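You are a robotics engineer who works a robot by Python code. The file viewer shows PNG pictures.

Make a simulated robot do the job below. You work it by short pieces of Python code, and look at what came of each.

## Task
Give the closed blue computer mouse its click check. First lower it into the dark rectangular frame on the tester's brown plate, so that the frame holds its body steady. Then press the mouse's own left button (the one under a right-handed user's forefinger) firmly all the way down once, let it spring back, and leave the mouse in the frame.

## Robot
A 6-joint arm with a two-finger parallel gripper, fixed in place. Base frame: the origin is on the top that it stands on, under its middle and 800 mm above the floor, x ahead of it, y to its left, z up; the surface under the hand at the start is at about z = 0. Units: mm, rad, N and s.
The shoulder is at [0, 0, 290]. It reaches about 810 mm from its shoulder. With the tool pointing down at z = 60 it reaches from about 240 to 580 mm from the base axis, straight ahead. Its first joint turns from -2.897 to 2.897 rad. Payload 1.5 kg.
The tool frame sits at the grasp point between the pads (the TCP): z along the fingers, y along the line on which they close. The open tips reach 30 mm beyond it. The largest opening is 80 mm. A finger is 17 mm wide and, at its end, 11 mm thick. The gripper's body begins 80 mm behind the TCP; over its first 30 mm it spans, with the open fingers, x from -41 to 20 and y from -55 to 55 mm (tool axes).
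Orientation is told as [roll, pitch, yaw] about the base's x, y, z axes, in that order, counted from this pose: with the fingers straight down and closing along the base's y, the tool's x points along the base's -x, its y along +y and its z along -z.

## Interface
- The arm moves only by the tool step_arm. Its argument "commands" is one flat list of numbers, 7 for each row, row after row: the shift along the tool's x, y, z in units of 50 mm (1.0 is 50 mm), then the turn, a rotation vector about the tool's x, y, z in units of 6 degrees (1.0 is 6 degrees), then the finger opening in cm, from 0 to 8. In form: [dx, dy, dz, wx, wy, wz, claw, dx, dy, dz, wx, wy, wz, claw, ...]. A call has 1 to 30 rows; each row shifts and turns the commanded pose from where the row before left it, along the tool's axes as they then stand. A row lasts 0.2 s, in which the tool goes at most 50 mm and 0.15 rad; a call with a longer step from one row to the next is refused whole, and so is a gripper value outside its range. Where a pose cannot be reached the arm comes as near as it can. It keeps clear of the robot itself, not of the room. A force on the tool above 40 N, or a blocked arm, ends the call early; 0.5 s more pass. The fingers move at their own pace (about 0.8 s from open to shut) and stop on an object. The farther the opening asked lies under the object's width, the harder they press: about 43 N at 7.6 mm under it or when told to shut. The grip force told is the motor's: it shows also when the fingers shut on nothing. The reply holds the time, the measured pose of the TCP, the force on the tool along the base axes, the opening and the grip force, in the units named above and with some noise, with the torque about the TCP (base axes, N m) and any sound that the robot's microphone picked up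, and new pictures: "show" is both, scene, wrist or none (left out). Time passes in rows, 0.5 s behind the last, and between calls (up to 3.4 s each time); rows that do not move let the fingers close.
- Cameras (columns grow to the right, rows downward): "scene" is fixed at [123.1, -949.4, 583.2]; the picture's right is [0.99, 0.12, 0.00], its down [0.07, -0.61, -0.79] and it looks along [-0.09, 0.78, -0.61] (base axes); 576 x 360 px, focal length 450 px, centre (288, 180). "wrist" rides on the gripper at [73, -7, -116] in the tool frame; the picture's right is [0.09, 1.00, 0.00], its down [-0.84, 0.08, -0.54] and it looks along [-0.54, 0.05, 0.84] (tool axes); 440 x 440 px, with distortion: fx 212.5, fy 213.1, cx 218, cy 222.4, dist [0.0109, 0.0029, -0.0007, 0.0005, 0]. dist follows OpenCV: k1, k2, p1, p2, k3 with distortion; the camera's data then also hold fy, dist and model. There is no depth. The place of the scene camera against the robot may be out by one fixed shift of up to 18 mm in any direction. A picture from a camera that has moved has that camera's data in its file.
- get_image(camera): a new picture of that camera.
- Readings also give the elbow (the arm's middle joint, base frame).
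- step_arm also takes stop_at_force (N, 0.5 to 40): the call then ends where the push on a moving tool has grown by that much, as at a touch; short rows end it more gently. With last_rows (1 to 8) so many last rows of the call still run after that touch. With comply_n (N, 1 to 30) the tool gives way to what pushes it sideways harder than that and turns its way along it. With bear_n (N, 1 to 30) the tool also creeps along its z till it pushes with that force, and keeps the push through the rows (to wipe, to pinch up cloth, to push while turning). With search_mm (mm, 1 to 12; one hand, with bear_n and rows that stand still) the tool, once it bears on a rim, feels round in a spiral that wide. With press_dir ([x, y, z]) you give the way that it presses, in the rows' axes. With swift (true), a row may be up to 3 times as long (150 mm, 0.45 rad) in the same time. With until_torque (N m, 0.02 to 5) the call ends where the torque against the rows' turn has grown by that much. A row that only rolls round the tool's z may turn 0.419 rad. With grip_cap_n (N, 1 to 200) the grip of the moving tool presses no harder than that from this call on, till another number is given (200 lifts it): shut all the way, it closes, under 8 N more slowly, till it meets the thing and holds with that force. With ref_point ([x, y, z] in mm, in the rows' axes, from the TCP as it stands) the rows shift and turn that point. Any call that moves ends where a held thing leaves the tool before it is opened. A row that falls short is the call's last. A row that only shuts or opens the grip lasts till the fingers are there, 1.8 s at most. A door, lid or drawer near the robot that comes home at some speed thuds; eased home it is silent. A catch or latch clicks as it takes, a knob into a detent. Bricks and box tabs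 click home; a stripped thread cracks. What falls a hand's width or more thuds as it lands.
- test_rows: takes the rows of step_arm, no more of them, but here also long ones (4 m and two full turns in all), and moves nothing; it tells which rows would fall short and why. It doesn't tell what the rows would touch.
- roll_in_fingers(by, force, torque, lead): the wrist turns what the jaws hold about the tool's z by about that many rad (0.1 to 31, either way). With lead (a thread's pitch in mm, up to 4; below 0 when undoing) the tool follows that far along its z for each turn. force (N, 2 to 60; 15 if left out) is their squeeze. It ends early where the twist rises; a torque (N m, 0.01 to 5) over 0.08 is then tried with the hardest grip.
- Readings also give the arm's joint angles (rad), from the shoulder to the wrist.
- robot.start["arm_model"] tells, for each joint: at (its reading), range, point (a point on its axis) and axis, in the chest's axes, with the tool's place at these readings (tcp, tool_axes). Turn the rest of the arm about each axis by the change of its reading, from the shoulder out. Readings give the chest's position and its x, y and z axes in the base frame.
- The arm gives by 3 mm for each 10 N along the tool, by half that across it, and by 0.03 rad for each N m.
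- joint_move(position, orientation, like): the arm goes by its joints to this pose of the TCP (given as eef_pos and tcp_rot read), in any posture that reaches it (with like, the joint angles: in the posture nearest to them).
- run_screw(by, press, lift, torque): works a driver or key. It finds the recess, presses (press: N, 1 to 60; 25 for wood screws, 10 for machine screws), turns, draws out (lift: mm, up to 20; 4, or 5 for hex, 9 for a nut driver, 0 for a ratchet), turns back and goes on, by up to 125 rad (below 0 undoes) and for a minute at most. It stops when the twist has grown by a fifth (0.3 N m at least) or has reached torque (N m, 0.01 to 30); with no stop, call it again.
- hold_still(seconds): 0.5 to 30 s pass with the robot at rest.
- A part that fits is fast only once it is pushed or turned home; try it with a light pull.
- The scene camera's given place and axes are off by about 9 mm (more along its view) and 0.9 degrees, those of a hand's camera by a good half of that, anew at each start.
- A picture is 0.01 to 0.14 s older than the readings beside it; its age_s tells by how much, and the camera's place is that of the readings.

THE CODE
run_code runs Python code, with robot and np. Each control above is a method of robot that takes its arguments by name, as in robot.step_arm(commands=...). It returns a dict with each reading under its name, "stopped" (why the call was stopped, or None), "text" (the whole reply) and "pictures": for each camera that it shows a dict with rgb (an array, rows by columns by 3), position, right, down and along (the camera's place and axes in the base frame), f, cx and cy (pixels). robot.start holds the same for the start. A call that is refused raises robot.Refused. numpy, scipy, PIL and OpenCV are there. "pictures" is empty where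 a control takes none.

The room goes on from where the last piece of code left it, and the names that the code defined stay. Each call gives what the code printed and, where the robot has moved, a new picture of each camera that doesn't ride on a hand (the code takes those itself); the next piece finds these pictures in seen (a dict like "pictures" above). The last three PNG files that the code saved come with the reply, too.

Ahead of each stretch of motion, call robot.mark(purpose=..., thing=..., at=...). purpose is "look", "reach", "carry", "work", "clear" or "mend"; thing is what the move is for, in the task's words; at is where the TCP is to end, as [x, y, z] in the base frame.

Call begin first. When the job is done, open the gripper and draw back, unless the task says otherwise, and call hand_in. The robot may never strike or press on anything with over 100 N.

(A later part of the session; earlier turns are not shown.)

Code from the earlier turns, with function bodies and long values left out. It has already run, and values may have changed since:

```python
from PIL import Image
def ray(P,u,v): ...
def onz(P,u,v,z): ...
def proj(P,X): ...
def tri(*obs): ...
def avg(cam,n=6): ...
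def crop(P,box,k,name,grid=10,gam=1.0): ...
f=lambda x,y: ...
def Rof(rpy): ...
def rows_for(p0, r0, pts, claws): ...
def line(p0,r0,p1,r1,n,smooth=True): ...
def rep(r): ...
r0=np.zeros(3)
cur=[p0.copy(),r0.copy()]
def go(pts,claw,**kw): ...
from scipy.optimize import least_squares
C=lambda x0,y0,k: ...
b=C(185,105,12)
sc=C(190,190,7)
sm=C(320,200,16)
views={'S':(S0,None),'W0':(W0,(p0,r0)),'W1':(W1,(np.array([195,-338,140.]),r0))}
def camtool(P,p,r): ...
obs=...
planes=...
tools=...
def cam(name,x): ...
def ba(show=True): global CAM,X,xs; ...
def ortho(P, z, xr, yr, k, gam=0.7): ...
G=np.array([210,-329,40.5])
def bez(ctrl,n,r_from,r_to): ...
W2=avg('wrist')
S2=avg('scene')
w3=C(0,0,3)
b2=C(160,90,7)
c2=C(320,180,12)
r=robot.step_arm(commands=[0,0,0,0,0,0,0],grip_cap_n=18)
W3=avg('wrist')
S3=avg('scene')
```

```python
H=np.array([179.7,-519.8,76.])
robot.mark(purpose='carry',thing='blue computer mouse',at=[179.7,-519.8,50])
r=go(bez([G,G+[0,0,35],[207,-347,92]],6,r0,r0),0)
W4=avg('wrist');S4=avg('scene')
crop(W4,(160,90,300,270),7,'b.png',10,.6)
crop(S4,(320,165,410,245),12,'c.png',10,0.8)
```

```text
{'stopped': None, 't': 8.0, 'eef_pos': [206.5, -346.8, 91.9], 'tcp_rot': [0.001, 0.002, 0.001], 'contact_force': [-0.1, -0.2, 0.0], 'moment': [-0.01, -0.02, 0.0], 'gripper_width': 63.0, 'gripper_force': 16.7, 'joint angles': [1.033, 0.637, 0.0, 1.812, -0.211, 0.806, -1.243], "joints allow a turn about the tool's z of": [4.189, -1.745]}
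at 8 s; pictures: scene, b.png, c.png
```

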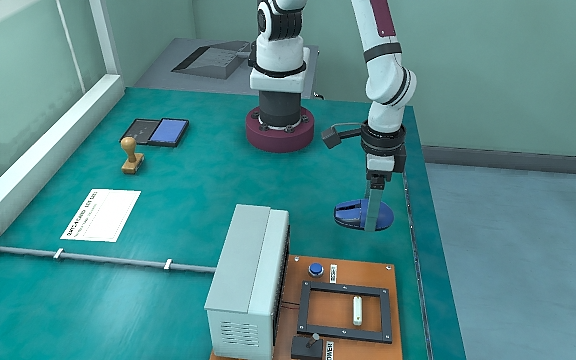

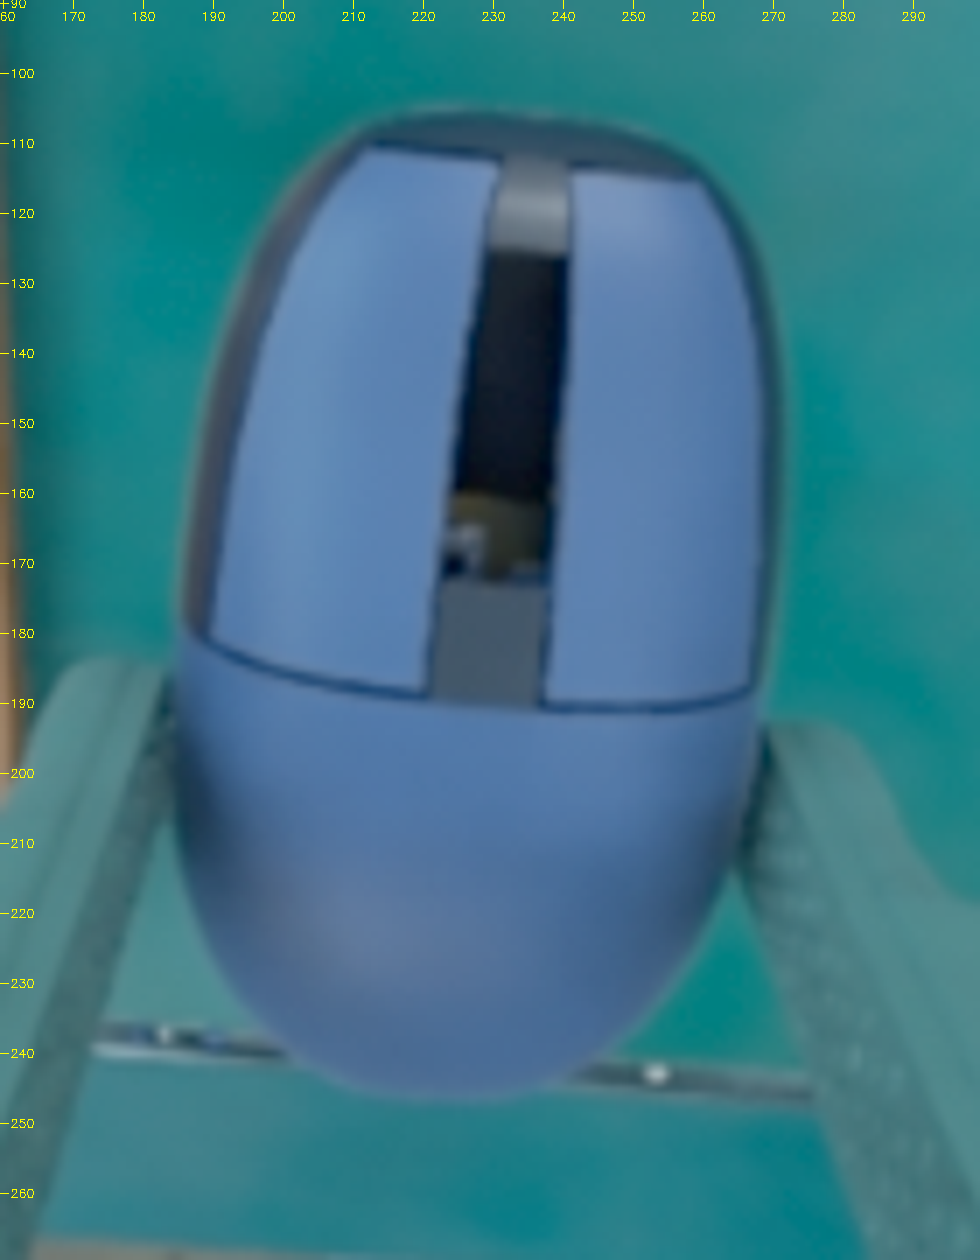

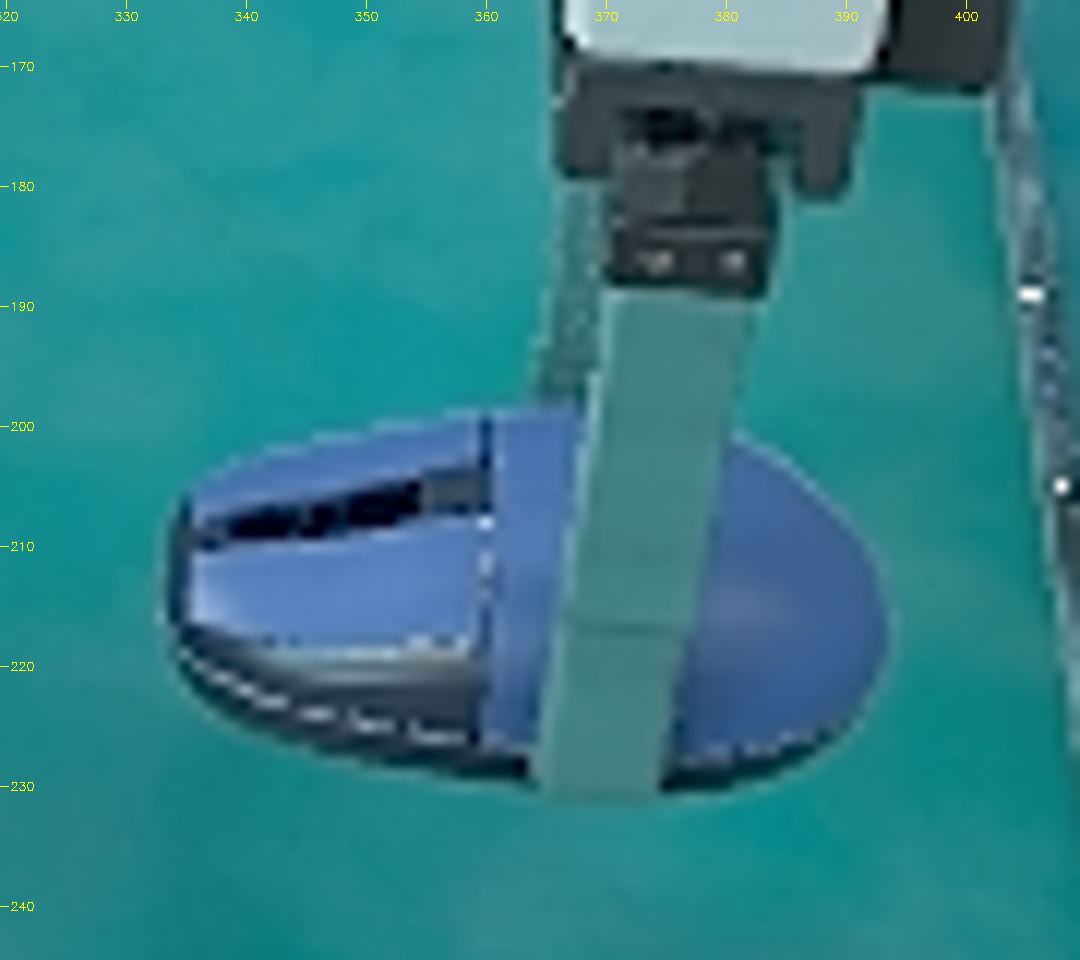

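```python
r=go(bez([cur[0],[197,-420,102],[180,-519.8,104],H],9,r0,r0),0)
W5=avg('wrist');S5=avg('scene')
views['W5']=(W5,(H.copy(),r0))
print(W5['position']-H, W2['position']-G)
crop(W5,(0,0,440,440),3,'w.png',20,.7)
crop(W5,(140,65,320,265),7,'b.png',10,.6)
crop(S5,(270,200,420,360),8,'c.png',10,0.8)
```

```text
{'stopped': None, 't': 10.1, 'eef_pos': [179.1, -519.4, 75.2], 'tcp_rot': [0.001, 0.003, 0.001], 'contact_force': [0.0, -1.3, -0.5], 'moment': [0.0, 0.01, 0.0], 'gripper_width': 63.0, 'gripper_force': 16.5, 'joint angles': [1.237, 1.124, 0.0, 0.885, -0.377, 1.335, -1.613], "joints allow a turn about the tool's z of": [4.538, -1.396]}
[-72.6  -6.4 116.1] [-73.6  -8.1 115.5]
at 10 s; pictures: scene, w.png, b.png, c.png
```

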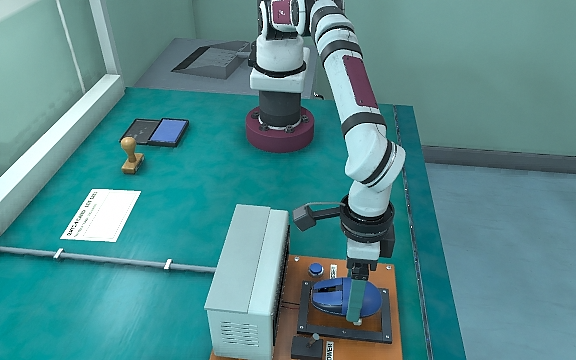

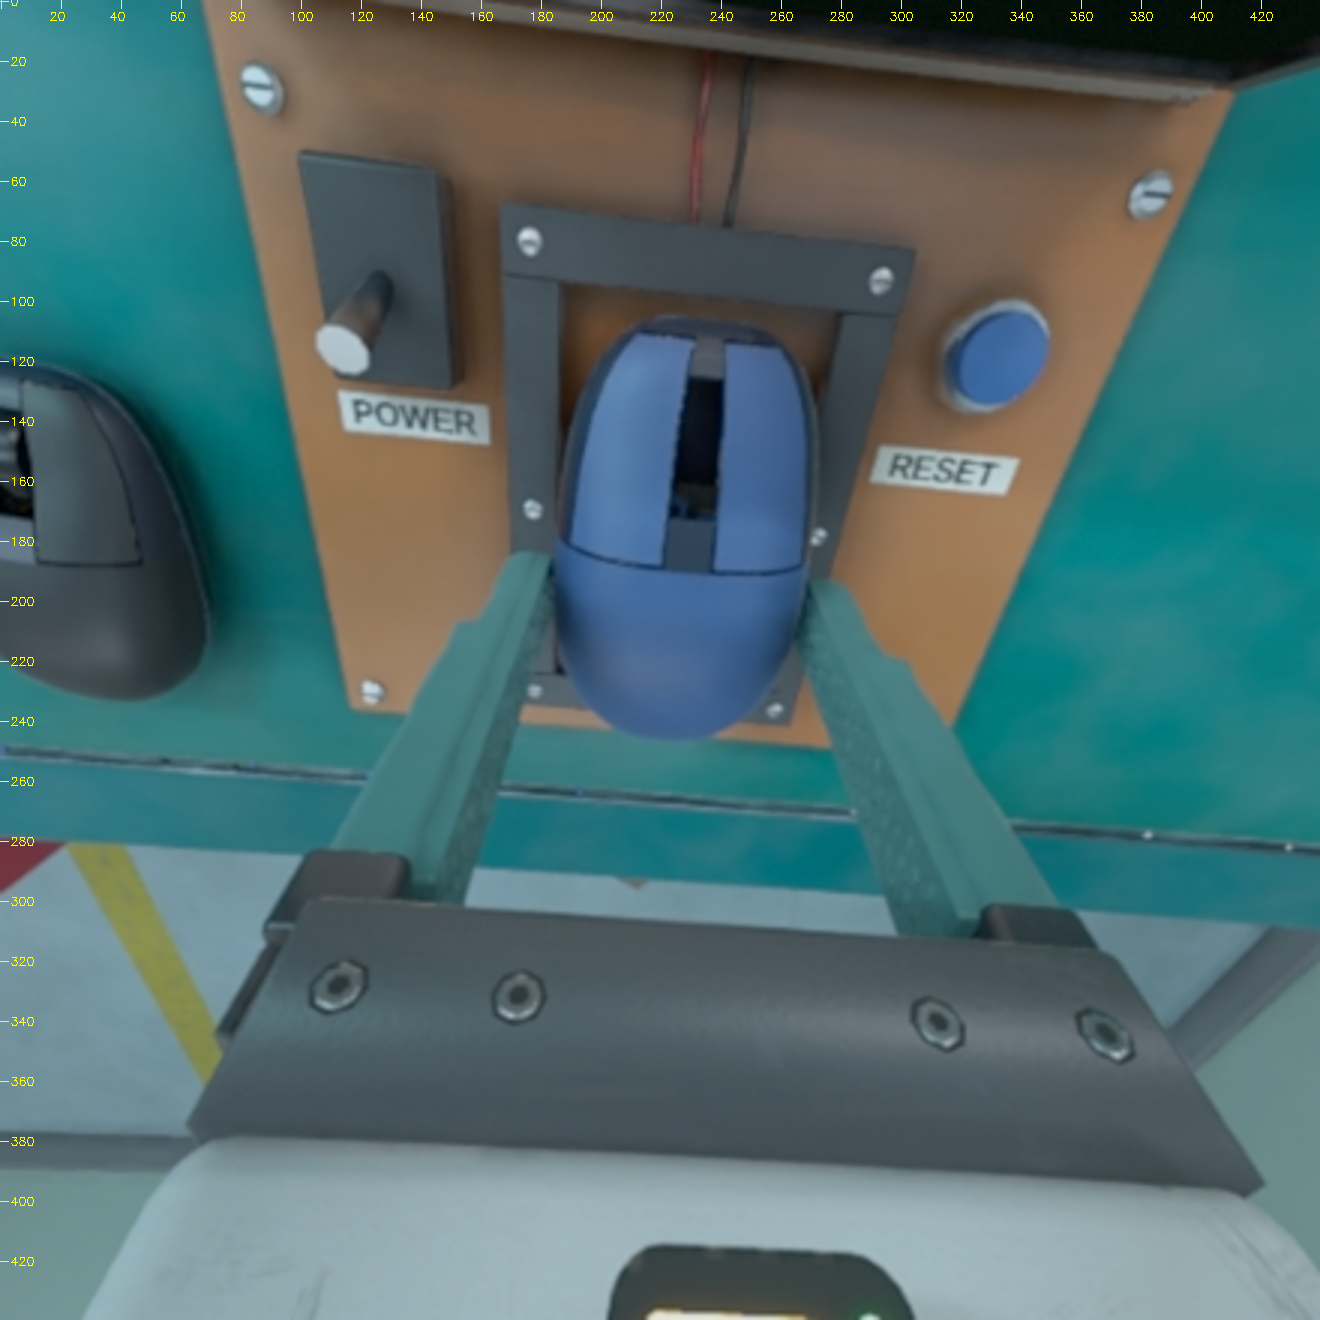

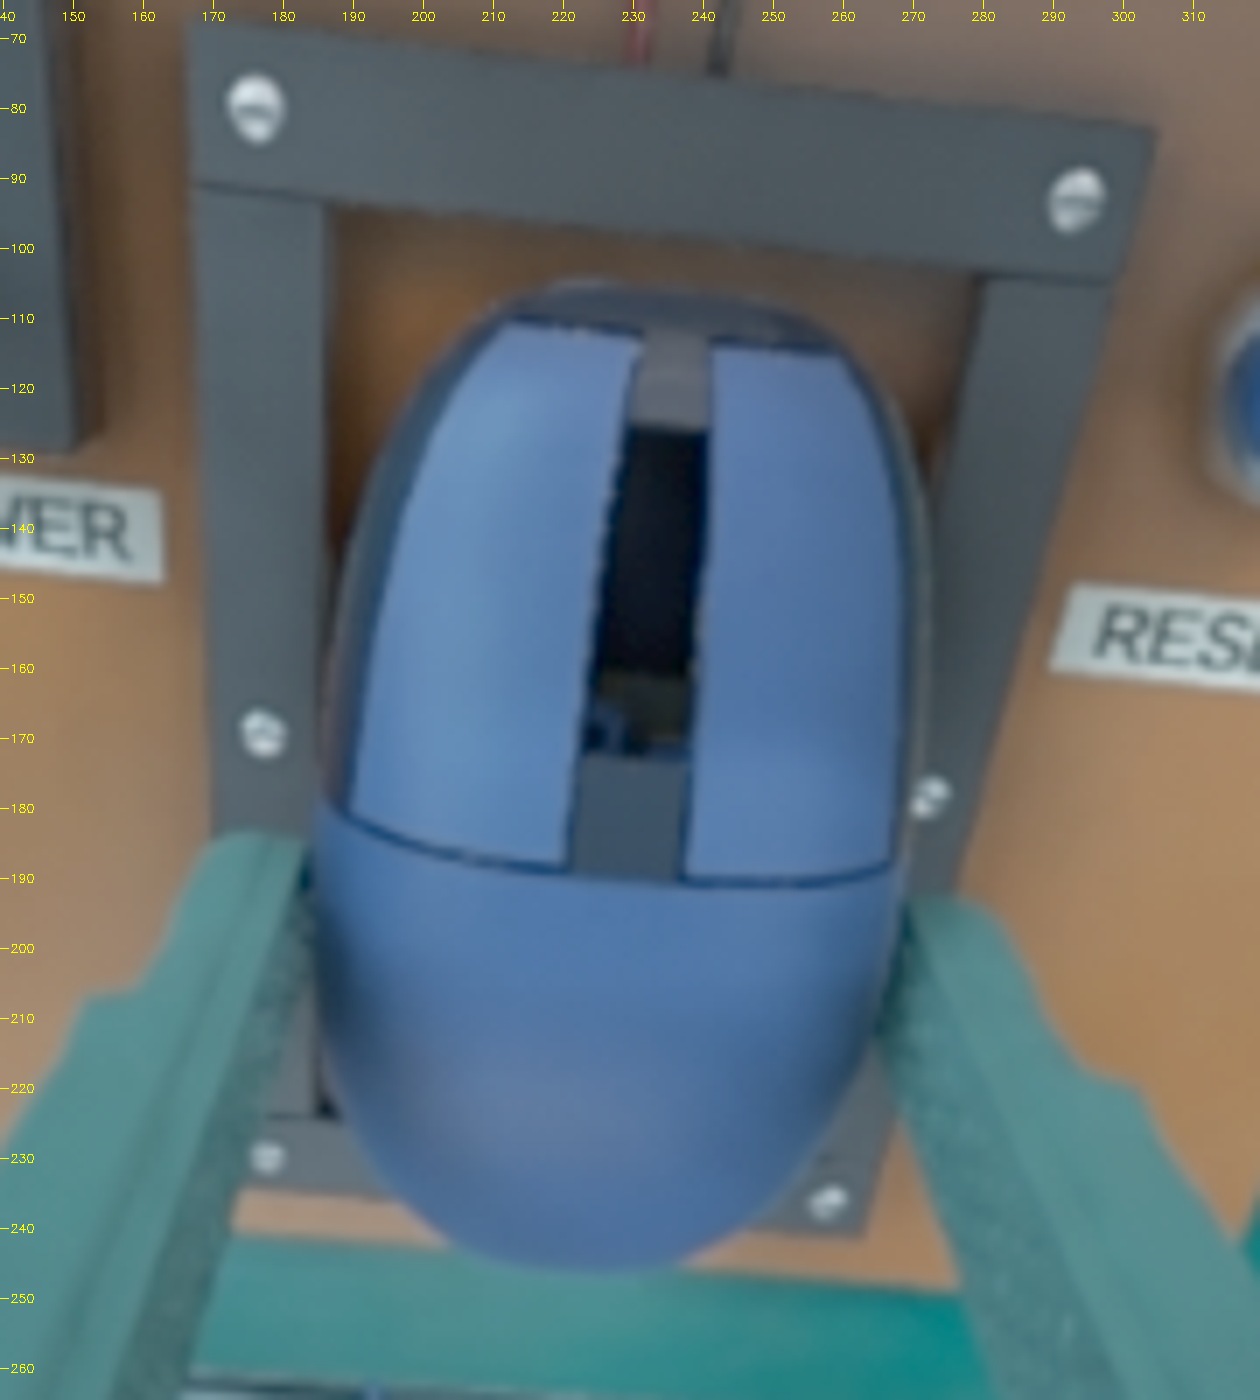

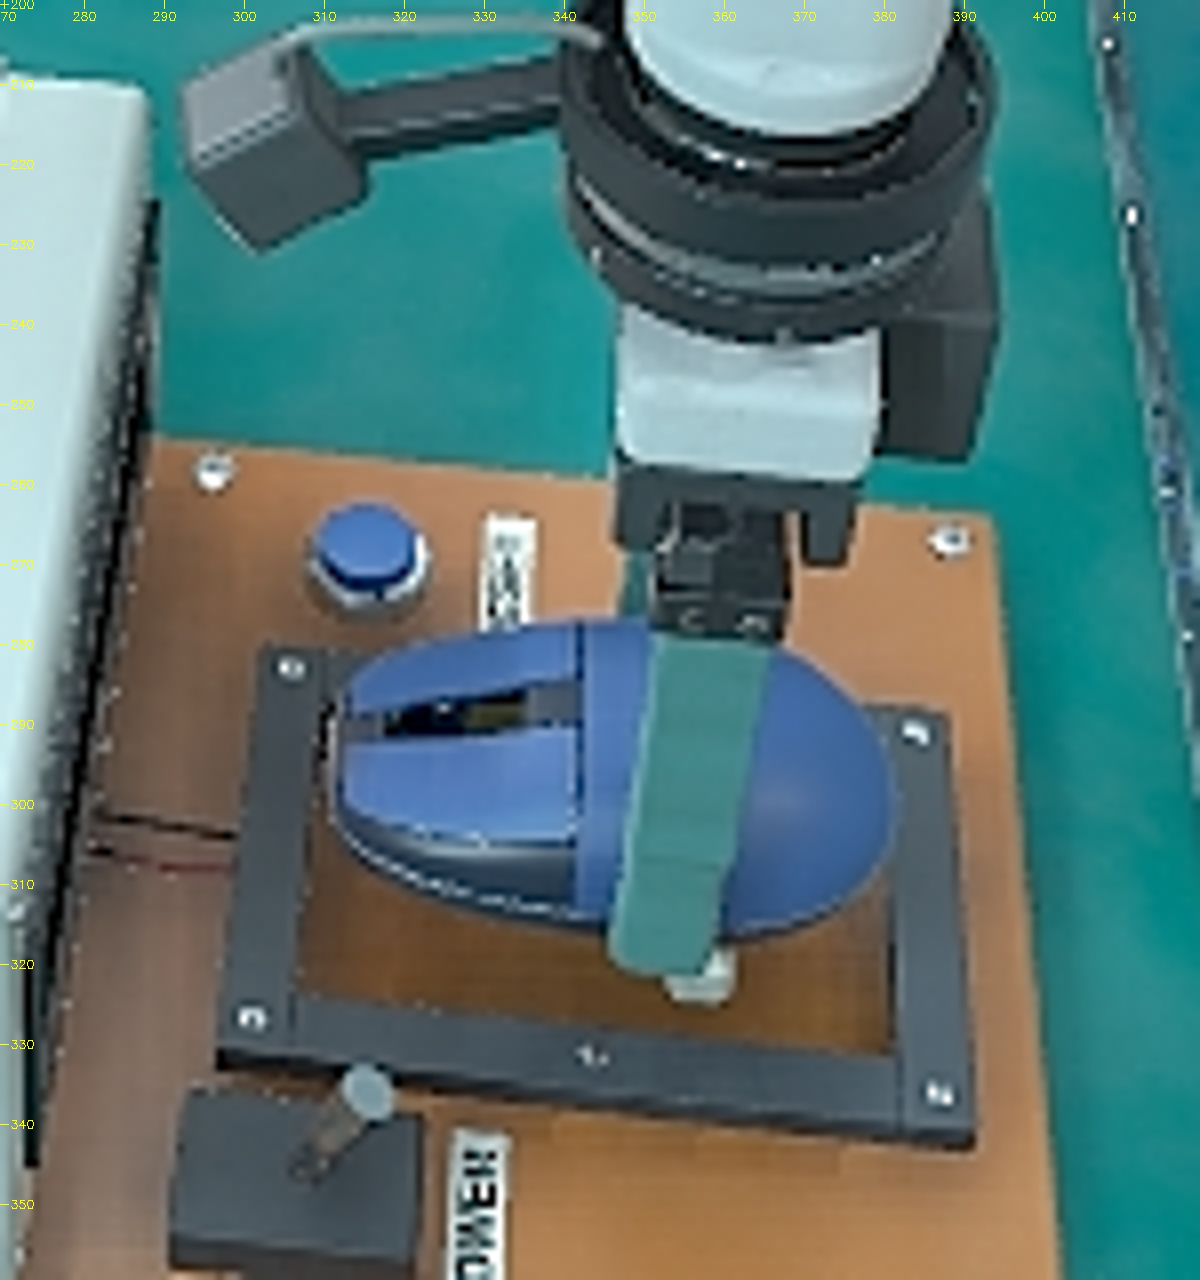

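```python
b5=C(140,65,7);c5=C(270,200,8)
new={'scrA':b5(1077,201),'scrB':b5(930,797),'scrC':b5(828,1202),'scrD':b5(267,1158),'scrE':b5(264,733),'inFR':b5(985,272),'outFR':b5(1158,128),'inBL':b5(316,1118),'outBR':b5(866,1238),'pscr1':w3(1153,195),'reset':w3(1003,357),'lab1':w3(1019,458),'lab2':w3(1006,495)}
c=cam('W5',xs)
for n,uv in new.items():
    print(n,onz(c,*uv,X[n][2])-X[n]);obs[n].append(('W5',uv))
obs['scrF']=[('S',sc(780,961)),('W5',b5(256,108))];obs['inFL']=[('S',sc(819,940)),('W5',b5(326,203))]
obs['lever']=[('S',sc(881,1024)),('W5',w3(343,349))]
planes['frame']+=['scrF','inFL']
ba()
print('centre',np.mean([X['scr'+k] for k in 'ABCDEF'],0))
zb=76-40.8
print('nose',onz(CAM['S'],*c5(328,775),zb+7),'tail',onz(CAM['S'],*c5(897,810),zb+8))
print('nose W',onz(CAM['W5'],*b5(680,284),zb+7))
for n,p,z in [('Lf',(642,338),17.5),('Rf',(712,346),17.5),('Lb',(568,873),32.6),('Rb',(684,883),32.6),('Lbo',(347,818),24),('Rbo',(893,866),24)]: print(n,onz(CAM['W5'],*b5(*p),zb+z))
```

```text
scrA [-0.32  0.06  0.  ]
scrB [-0.07  0.19 -0.  ]
scrC [ 0.09 -0.05 -0.  ]
scrD [-0.01 -0.52  0.  ]
scrE [-0.15 -0.32  0.  ]
inFR [-0.42 -0.9   0.  ]
outFR [-0.53 -0.8   0.  ]
inBL [ 0.  -0.7 -0. ]
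outBR [-0.11  0.33 -0.  ]
pscr1 [-0.2   0.71  0.  ]
reset [-0.59 -0.39  0.  ]
lab1 [-0.31 -0.5  -0.  ]
lab2 [-0.1   0.01 -0.  ]
cam [-0.28 -4.5  -3.62] [ 4.64  1.81 -2.08] [  2.72 -11.08  22.84] [  2.08 -12.44   0.86] 21.81901211183875
scrA [ 106.98 -478.43   16.91] 0.22
scrB [ 170.65 -478.55   16.93] 0.3
scrC [ 234.02 -478.94   16.88] 0.51
scrD [ 234.24 -561.93   16.88] 0.24
scrE [ 170.41 -561.78   16.87] 0.16
inFR [ 114.07 -485.68   16.53] 0.31
inBR [ 226.62 -485.49   16.62] 0.12
inBL [ 226.72 -554.78   16.58] 0.23
outFR [ 100.39 -471.69   16.24] 0.32
outBR [ 240.36 -472.06   16.73] 0.4
outBL [ 240.47 -567.94   16.42] 0.36
pscr1 [  85.43 -419.67   10.6 ] 0.67
pscr2 [ 245.1  -420.39   10.6 ] 0.49
plBR [ 254.86 -410.06    8.97] 0.61
reset [ 120.03 -444.88   20.07] 0.24
lab1 [ 145.39 -424.81    9.12] 0.23
lab2 [ 155.76 -424.69    9.42] 0.43
pinR [ 190.38 -500.53   23.68] 0.05
pinL [ 190.52 -540.1    24.27] 0.08
mLf [ 150.29 -333.09   16.67] 0.56
mRf [ 150.21 -326.54   17.66] 0.24
mLb [ 193.48 -334.84   31.79] 0.23
mRb [ 192.99 -324.16   32.99] 0.12
mLo [ 150.34 -344.29   13.64] 0.58
clip [-134.95 -460.36   10.87] 0.19
card1 [-261.15 -262.57    0.03] 0.47
card2 [-253.63 -410.97   -0.23] 0.14
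box1 [ -15.81 -621.74  124.58] 0.16
mRo [ 149.93 -315.66   19.42] 0.23
mLbo [ 193.11 -356.2    24.43] 0.29
mRbo [ 194.21 -302.46   22.69] 0.31
slotB [ 183.15 -329.93   28.35] 0.18
scrF [ 106.73 -561.75   16.75] 0.25
inFL [ 114.17 -554.84   16.6 ] 0.22
lever [ 128.87 -595.08   48.78] 0.08
tw [0.87 0.06]
tw [-1.22 -0.42]
tw [-0.42  0.36]
ts [-0.21 -0.39]
ts [0.01 0.08]
ts [-0.29 -0.88]
ts [-0.07  0.11]
ts [ 0.05 -0.73]
centre [ 170.51 -520.23   16.87]
nose [ 116.76 -523.66   42.2 ] tail [ 224.72 -518.98   43.2 ]
nose W [ 116.25 -519.55   42.2 ]
Lf [ 119.85 -523.02   52.7 ]
Rf [ 119.9  -516.97   52.7 ]
Lb [ 162.81 -525.12   67.8 ]
Rb [ 162.78 -514.26   67.8 ]
Lbo [ 162.95 -546.63   59.2 ]
Rbo [ 162.82 -492.88   59.2 ]
at 10 s; pictures: none, as the robot has not moved
```

```python
T=np.array([179.6,-520.2,47.5])
robot.mark(purpose='carry',thing='blue computer mouse',at=[179.6,-520.2,49.5])
pts=[(np.array([T[0],T[1],z]),r0) for z in (72,67,62.5,58.5,55.5,53.5,52,50.8,49.7,48.6,47.5)]
r=go(pts,0,stop_at_force=4);print(r['text'])
W6=avg('wrist');S6=avg('scene')
crop(W6,(140,65,320,265),7,'b.png',10,.6)
crop(S6,(270,200,420,360),8,'c.png',10,0.8)
```

```text
{'stopped': "stopped in row 11: the force on the tool changed by as much as was asked; the commanded pose now lies on the row's line, as far along as the tool got", 't': 12.8, 'eef_pos': [179.2, -521.8, 51.8], 'tcp_rot': [0.001, 0.003, 0.001], 'contact_force': [-0.5, 0.1, -0.3], 'moment': [0.03, 0.02, -0.01], 'gripper_width': 63.0, 'gripper_force': 16.3, 'joint angles': [1.239, 1.173, 0.0, 0.878, -0.36, 1.285, -1.597], "joints allow a turn about the tool's z of": [4.538, -1.396], 'stopped in row 11': "the force on the tool changed by as much as was asked; the commanded pose now lies on the row's line, as far along as the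 tool got"}
t: 12.8
eef_pos: [179.2, -521.8, 51.8]
tcp_rot: [0.001, 0.003, 0.001]
contact_force: [-0.5, 0.1, -0.3]
moment: [0.03, 0.02, -0.01]
gripper_width: 63.0
gripper_force: 16.3
joint angles: [1.239, 1.173, 0.0, 0.878, -0.36, 1.285, -1.597]
elbow: [93.7, -273.2, 377.5]
joints allow a turn about the tool's z of: [4.538, -1.396]
chest position: [-0.7, -0.7, 290.5]
chest axes: [[1.0, 0.0, 0.0], [0.0, 1.0, 0.0], [0.0, 0.0, 1.0]]
stopped in row 11: the force on the tool changed by as much as was asked; the commanded pose now lies on the row's line, as far along as the tool got
at 13 s; pictures: scene, b.png, c.png
```

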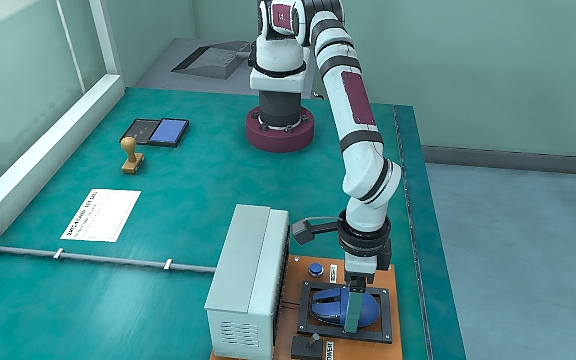

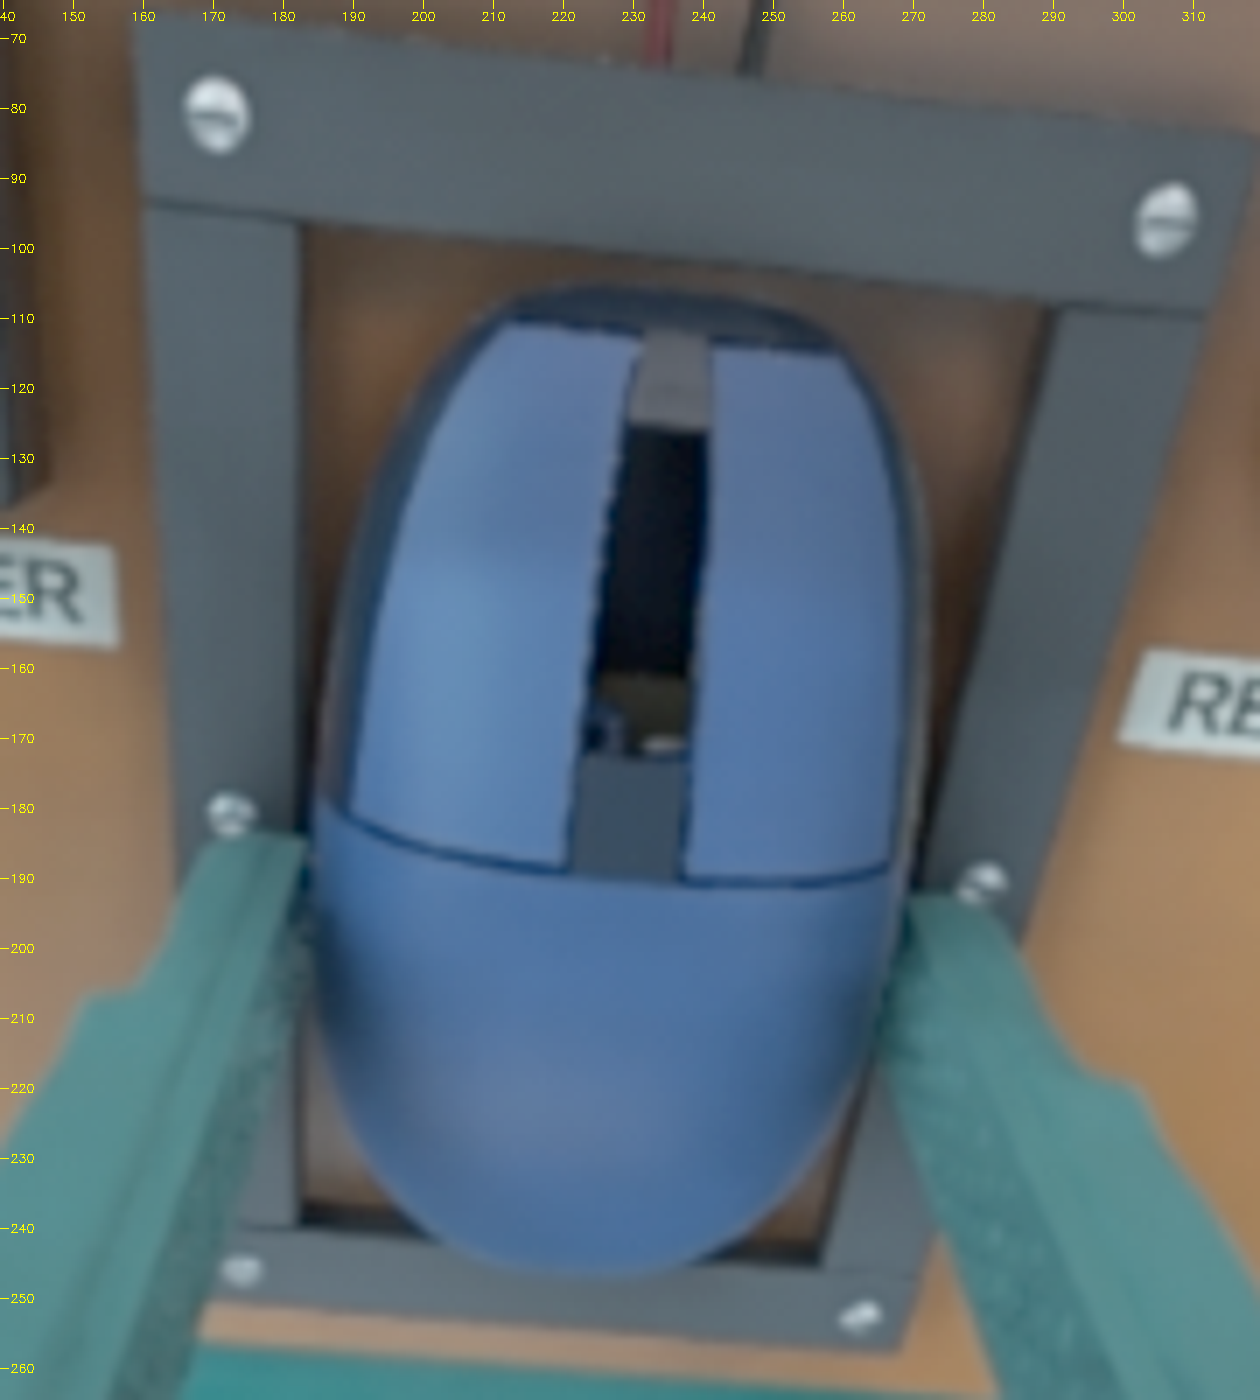

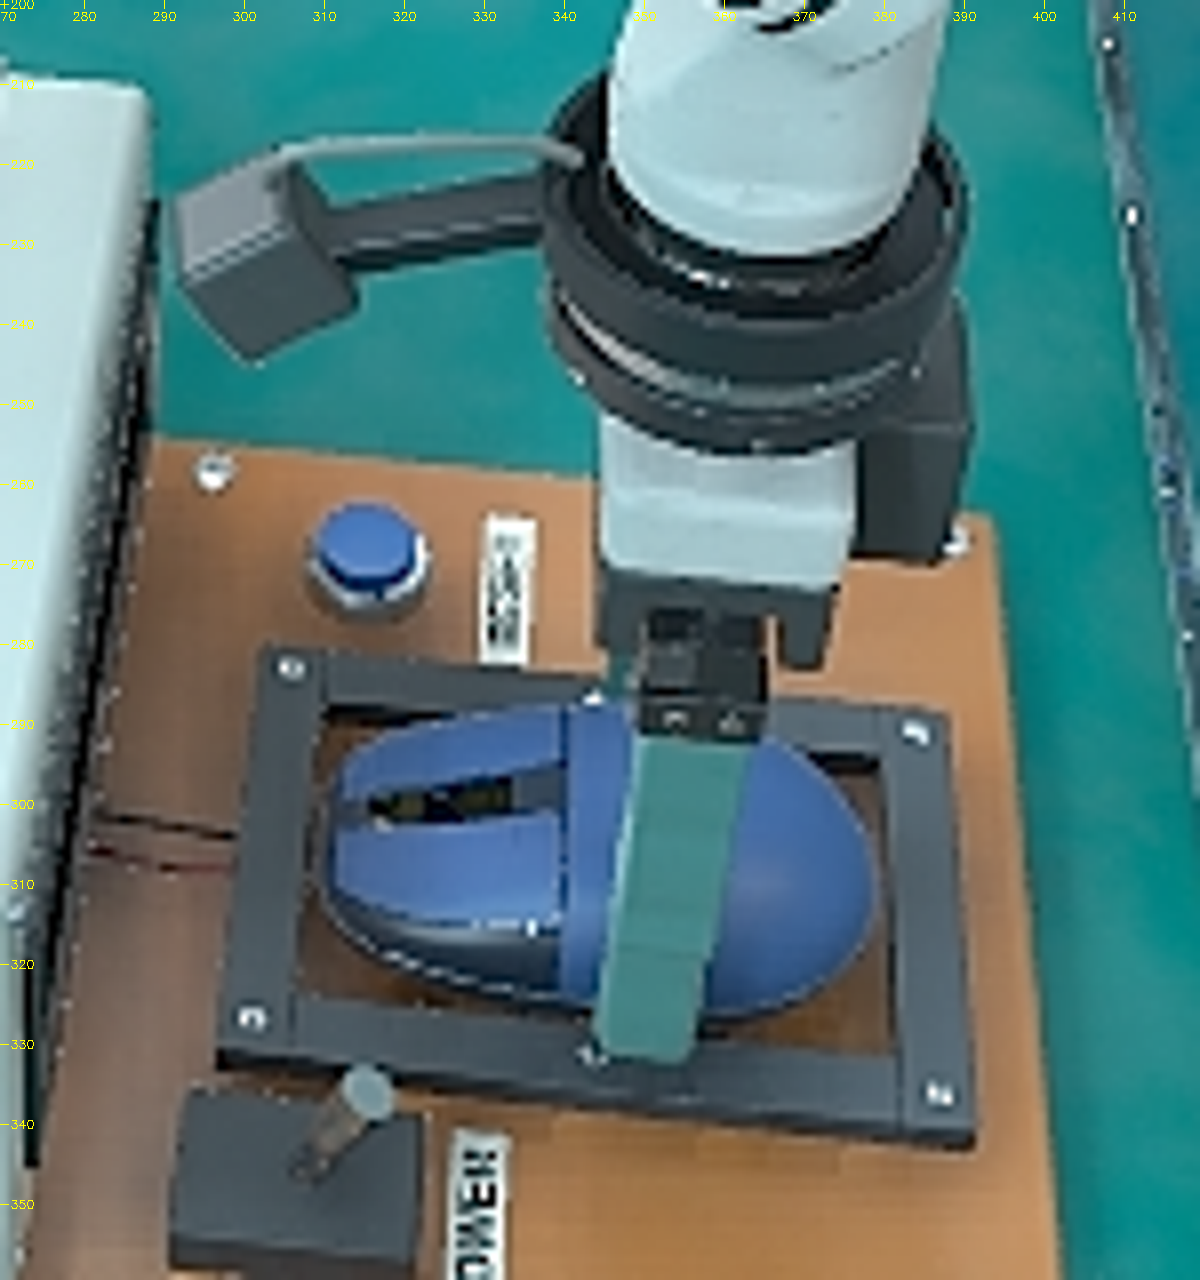

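```python
def locate(P,o,guess):
    def f(p):
        views['tmp']=(P,(p,r0));c=cam('tmp',xs)
        return np.concatenate([proj(c,X[n])[0]-uv for n,uv in o.items()])
    s=least_squares(f,np.array(guess,float));c=cam('tmp',xs);del views['tmp'];print('pose',s.x,np.abs(s.fun).max());return s.x,c
p6,C6=locate(W6,{'scrA':b5(1167,220),'scrF':b5(217,114),'scrE':b5(231,815),'scrB':b5(982,885),'scrC':b5(860,1316),'scrD':b5(241,1271),'inFL':b5(300,222),'inFR':b5(1056,304),'inBL':b5(297,1227),'inBR':b5(822,1268)},[179,-521,51])
print(W6['position']-(W5['position']-H))
# left button edges: triangulate wrist points against scene polylines
def edge(wp,spoly):
    sp=np.array([c5(*q) for q in spoly]);out=[]
    for q in wp:
        zs=np.arange(15,50,.1);Ps=np.array([onz(C6,*b5(*q),z) for z in zs]);uv=proj(CAM['S'],Ps)
        e=np.abs(uv[:,1]-np.interp(uv[:,0],sp[:,0],sp[:,1]));out.append(Ps[e.argmin()])
    return np.array(out)
print(edge([(640,340),(624,425),(610,520),(598,620),(585,740),(568,870)],[(335,830),(370,828),(420,824),(470,819),(520,814),(562,812)]))
print(edge([(508,322),(450,400),(410,490),(380,600),(362,700),(349,812)],[(333,875),(350,900),(385,917),(430,926),(490,930),(558,930)]))
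```

```text
pose [ 179.04 -520.6    51.06] 0.5262885414047105
[ 178.6 -520.8   51.1]
[[ 119.53 -523.87   26.  ]
 [ 125.96 -524.57   28.6 ]
 [ 133.31 -525.03   31.4 ]
 [ 141.27 -525.27   34.3 ]
 [ 151.17 -525.43   37.8 ]
 [ 162.54 -525.87   41.3 ]]
[[ 119.11 -535.34   27.2 ]
 [ 125.95 -540.08   24.7 ]
 [ 133.5  -543.21   26.2 ]
 [ 142.82 -545.39   28.8 ]
 [ 151.58 -546.58   31.2 ]
 [ 161.76 -547.28   34.  ]]
at 13 s; pictures: none, as the robot has not moved
```

```python
cur[0]=np.array([179.1,-520.6,51.1])
U=np.array([176,-520.6,90.])
robot.mark(purpose='clear',thing='blue computer mouse',at=list(U))
D=cur[0]+[0,0,-.7]
r=go([(D,r0),(D,r0)],[0,7.6])
assert r['gripper_width']>72
r=go(bez([D,D+[0,0,28],U],4,r0,r0),7.6)
W7=avg('wrist');S7=avg('scene')
crop(W7,(140,65,320,265),7,'b.png',10,.6)
crop(S7,(270,200,420,360),8,'c.png',10,0.8)
```

```text
{'stopped': None, 't': 13.5, 'eef_pos': [179.1, -520.6, 49.8], 'tcp_rot': [0.001, 0.003, 0.001], 'contact_force': [1.3, 0.7, 0.3], 'moment': [-0.01, -0.03, 0.0], 'gripper_width': 76.2, 'gripper_force': 0.0, 'joint angles': [1.239, 1.175, 0.0, 0.878, -0.358, 1.283, -1.595], "joints allow a turn about the tool's z of": [4.538, -1.396]}
{'stopped': None, 't': 14.7, 'eef_pos': [176.8, -521.3, 90.1], 'tcp_rot': [0.001, 0.002, 0.001], 'contact_force': [-0.1, 0.2, 0.6], 'moment': [0.02, 0.02, -0.01], 'gripper_width': 76.2, 'gripper_force': 0.1, 'joint angles': [1.243, 1.101, 0.0, 0.88, -0.389, 1.37, -1.63], "joints allow a turn about the tool's z of": [4.538, -1.396]}
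at 15 s; pictures: scene, b.png, c.png
```

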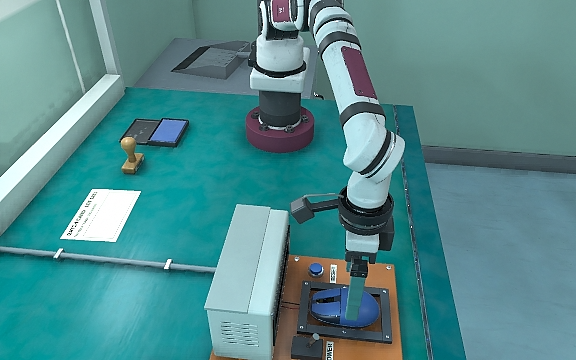

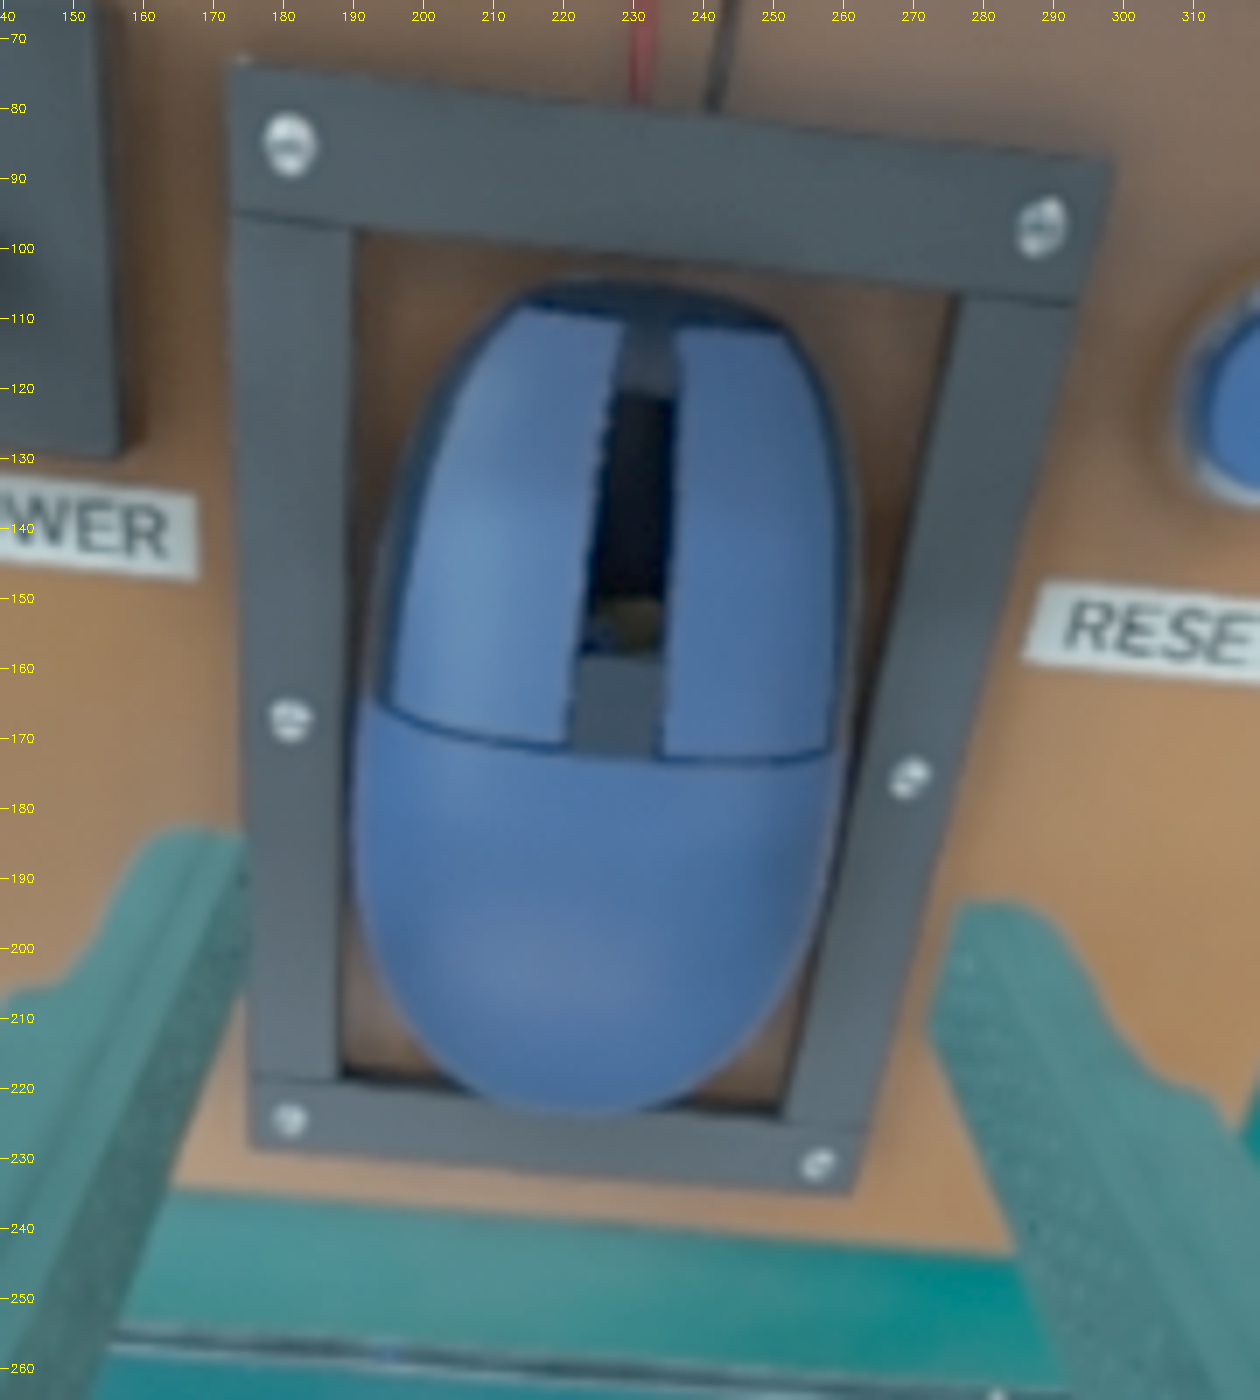

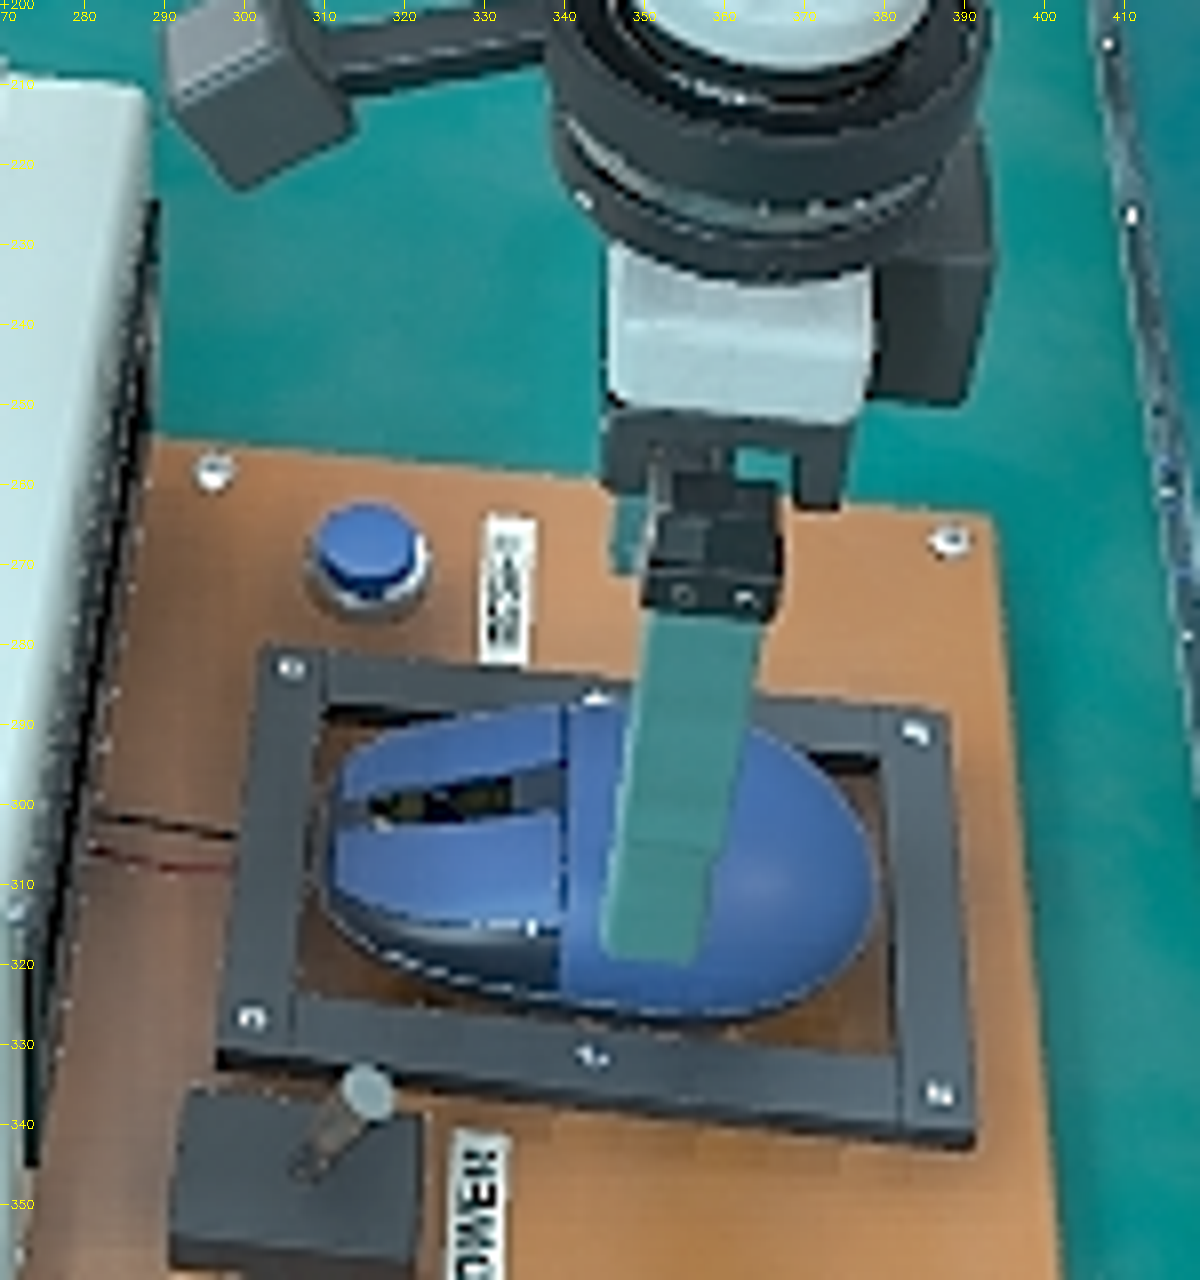

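```python
p7,C7=locate(W7,{'scrA':b5(1042,227),'scrF':b5(290,145),'scrE':b5(290,720),'scrB':b5(909,778),'scrC':b5(819,1163),'scrD':b5(290,1119),'inFL':b5(355,228),'inFR':b5(961,293),'inBL':b5(338,1081),'inBR':b5(783,1120)},U)
for n,p,z in [('Lf',(624,320),26.5),('Rf',(676,326),26.5),('Lb',(567,750),41.8),('Rb',(663,759),41.8),('Lbo',(390,712),33.5),('Rbo',(832,751),33.5)]: print(n,onz(C7,*b5(*p),z))
cur[0]=p7.copy()
A=np.array([129.5,-539.,76.])
robot.mark(purpose='reach',thing="the mouse's left button",at=list(A))
r=go(bez([p7,[150,-530,93],[129.5,-539,94],A],8,r0,r0),0)
W8=avg('wrist');S8=avg('scene')
crop(W8,(160,120,360,320),7,'b.png',10,.6)
crop(S8,(240,200,420,360),8,'c.png',10,0.8)
crop(W8,(0,0,440,440),2,'w.png',20,.7)
```

```text
pose [ 176.85 -520.98   90.33] 0.33424733234073756
Lf [ 119.29 -524.03   26.5 ]
Rf [ 119.34 -518.29   26.5 ]
Lb [ 162.44 -526.     41.8 ]
Rb [ 162.45 -514.73   41.8 ]
Lbo [ 162.7 -547.4   33.5]
Rbo [ 162.42 -493.47   33.5 ]
{'stopped': None, 't': 16.8, 'eef_pos': [129.4, -539.8, 76.1], 'tcp_rot': [0.004, 0.003, -0.001], 'contact_force': [0.4, -0.8, 0.1], 'moment': [-0.01, -0.02, -0.02], 'gripper_width': 40.2, 'gripper_force': 0.2, 'joint angles': [1.335, 1.15, 0.0, 0.831, -0.389, 1.375, -1.726], "joints allow a turn about the tool's z of": [4.712, -1.222]}
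at 18 s; pictures: scene, b.png, c.png, w.png
```

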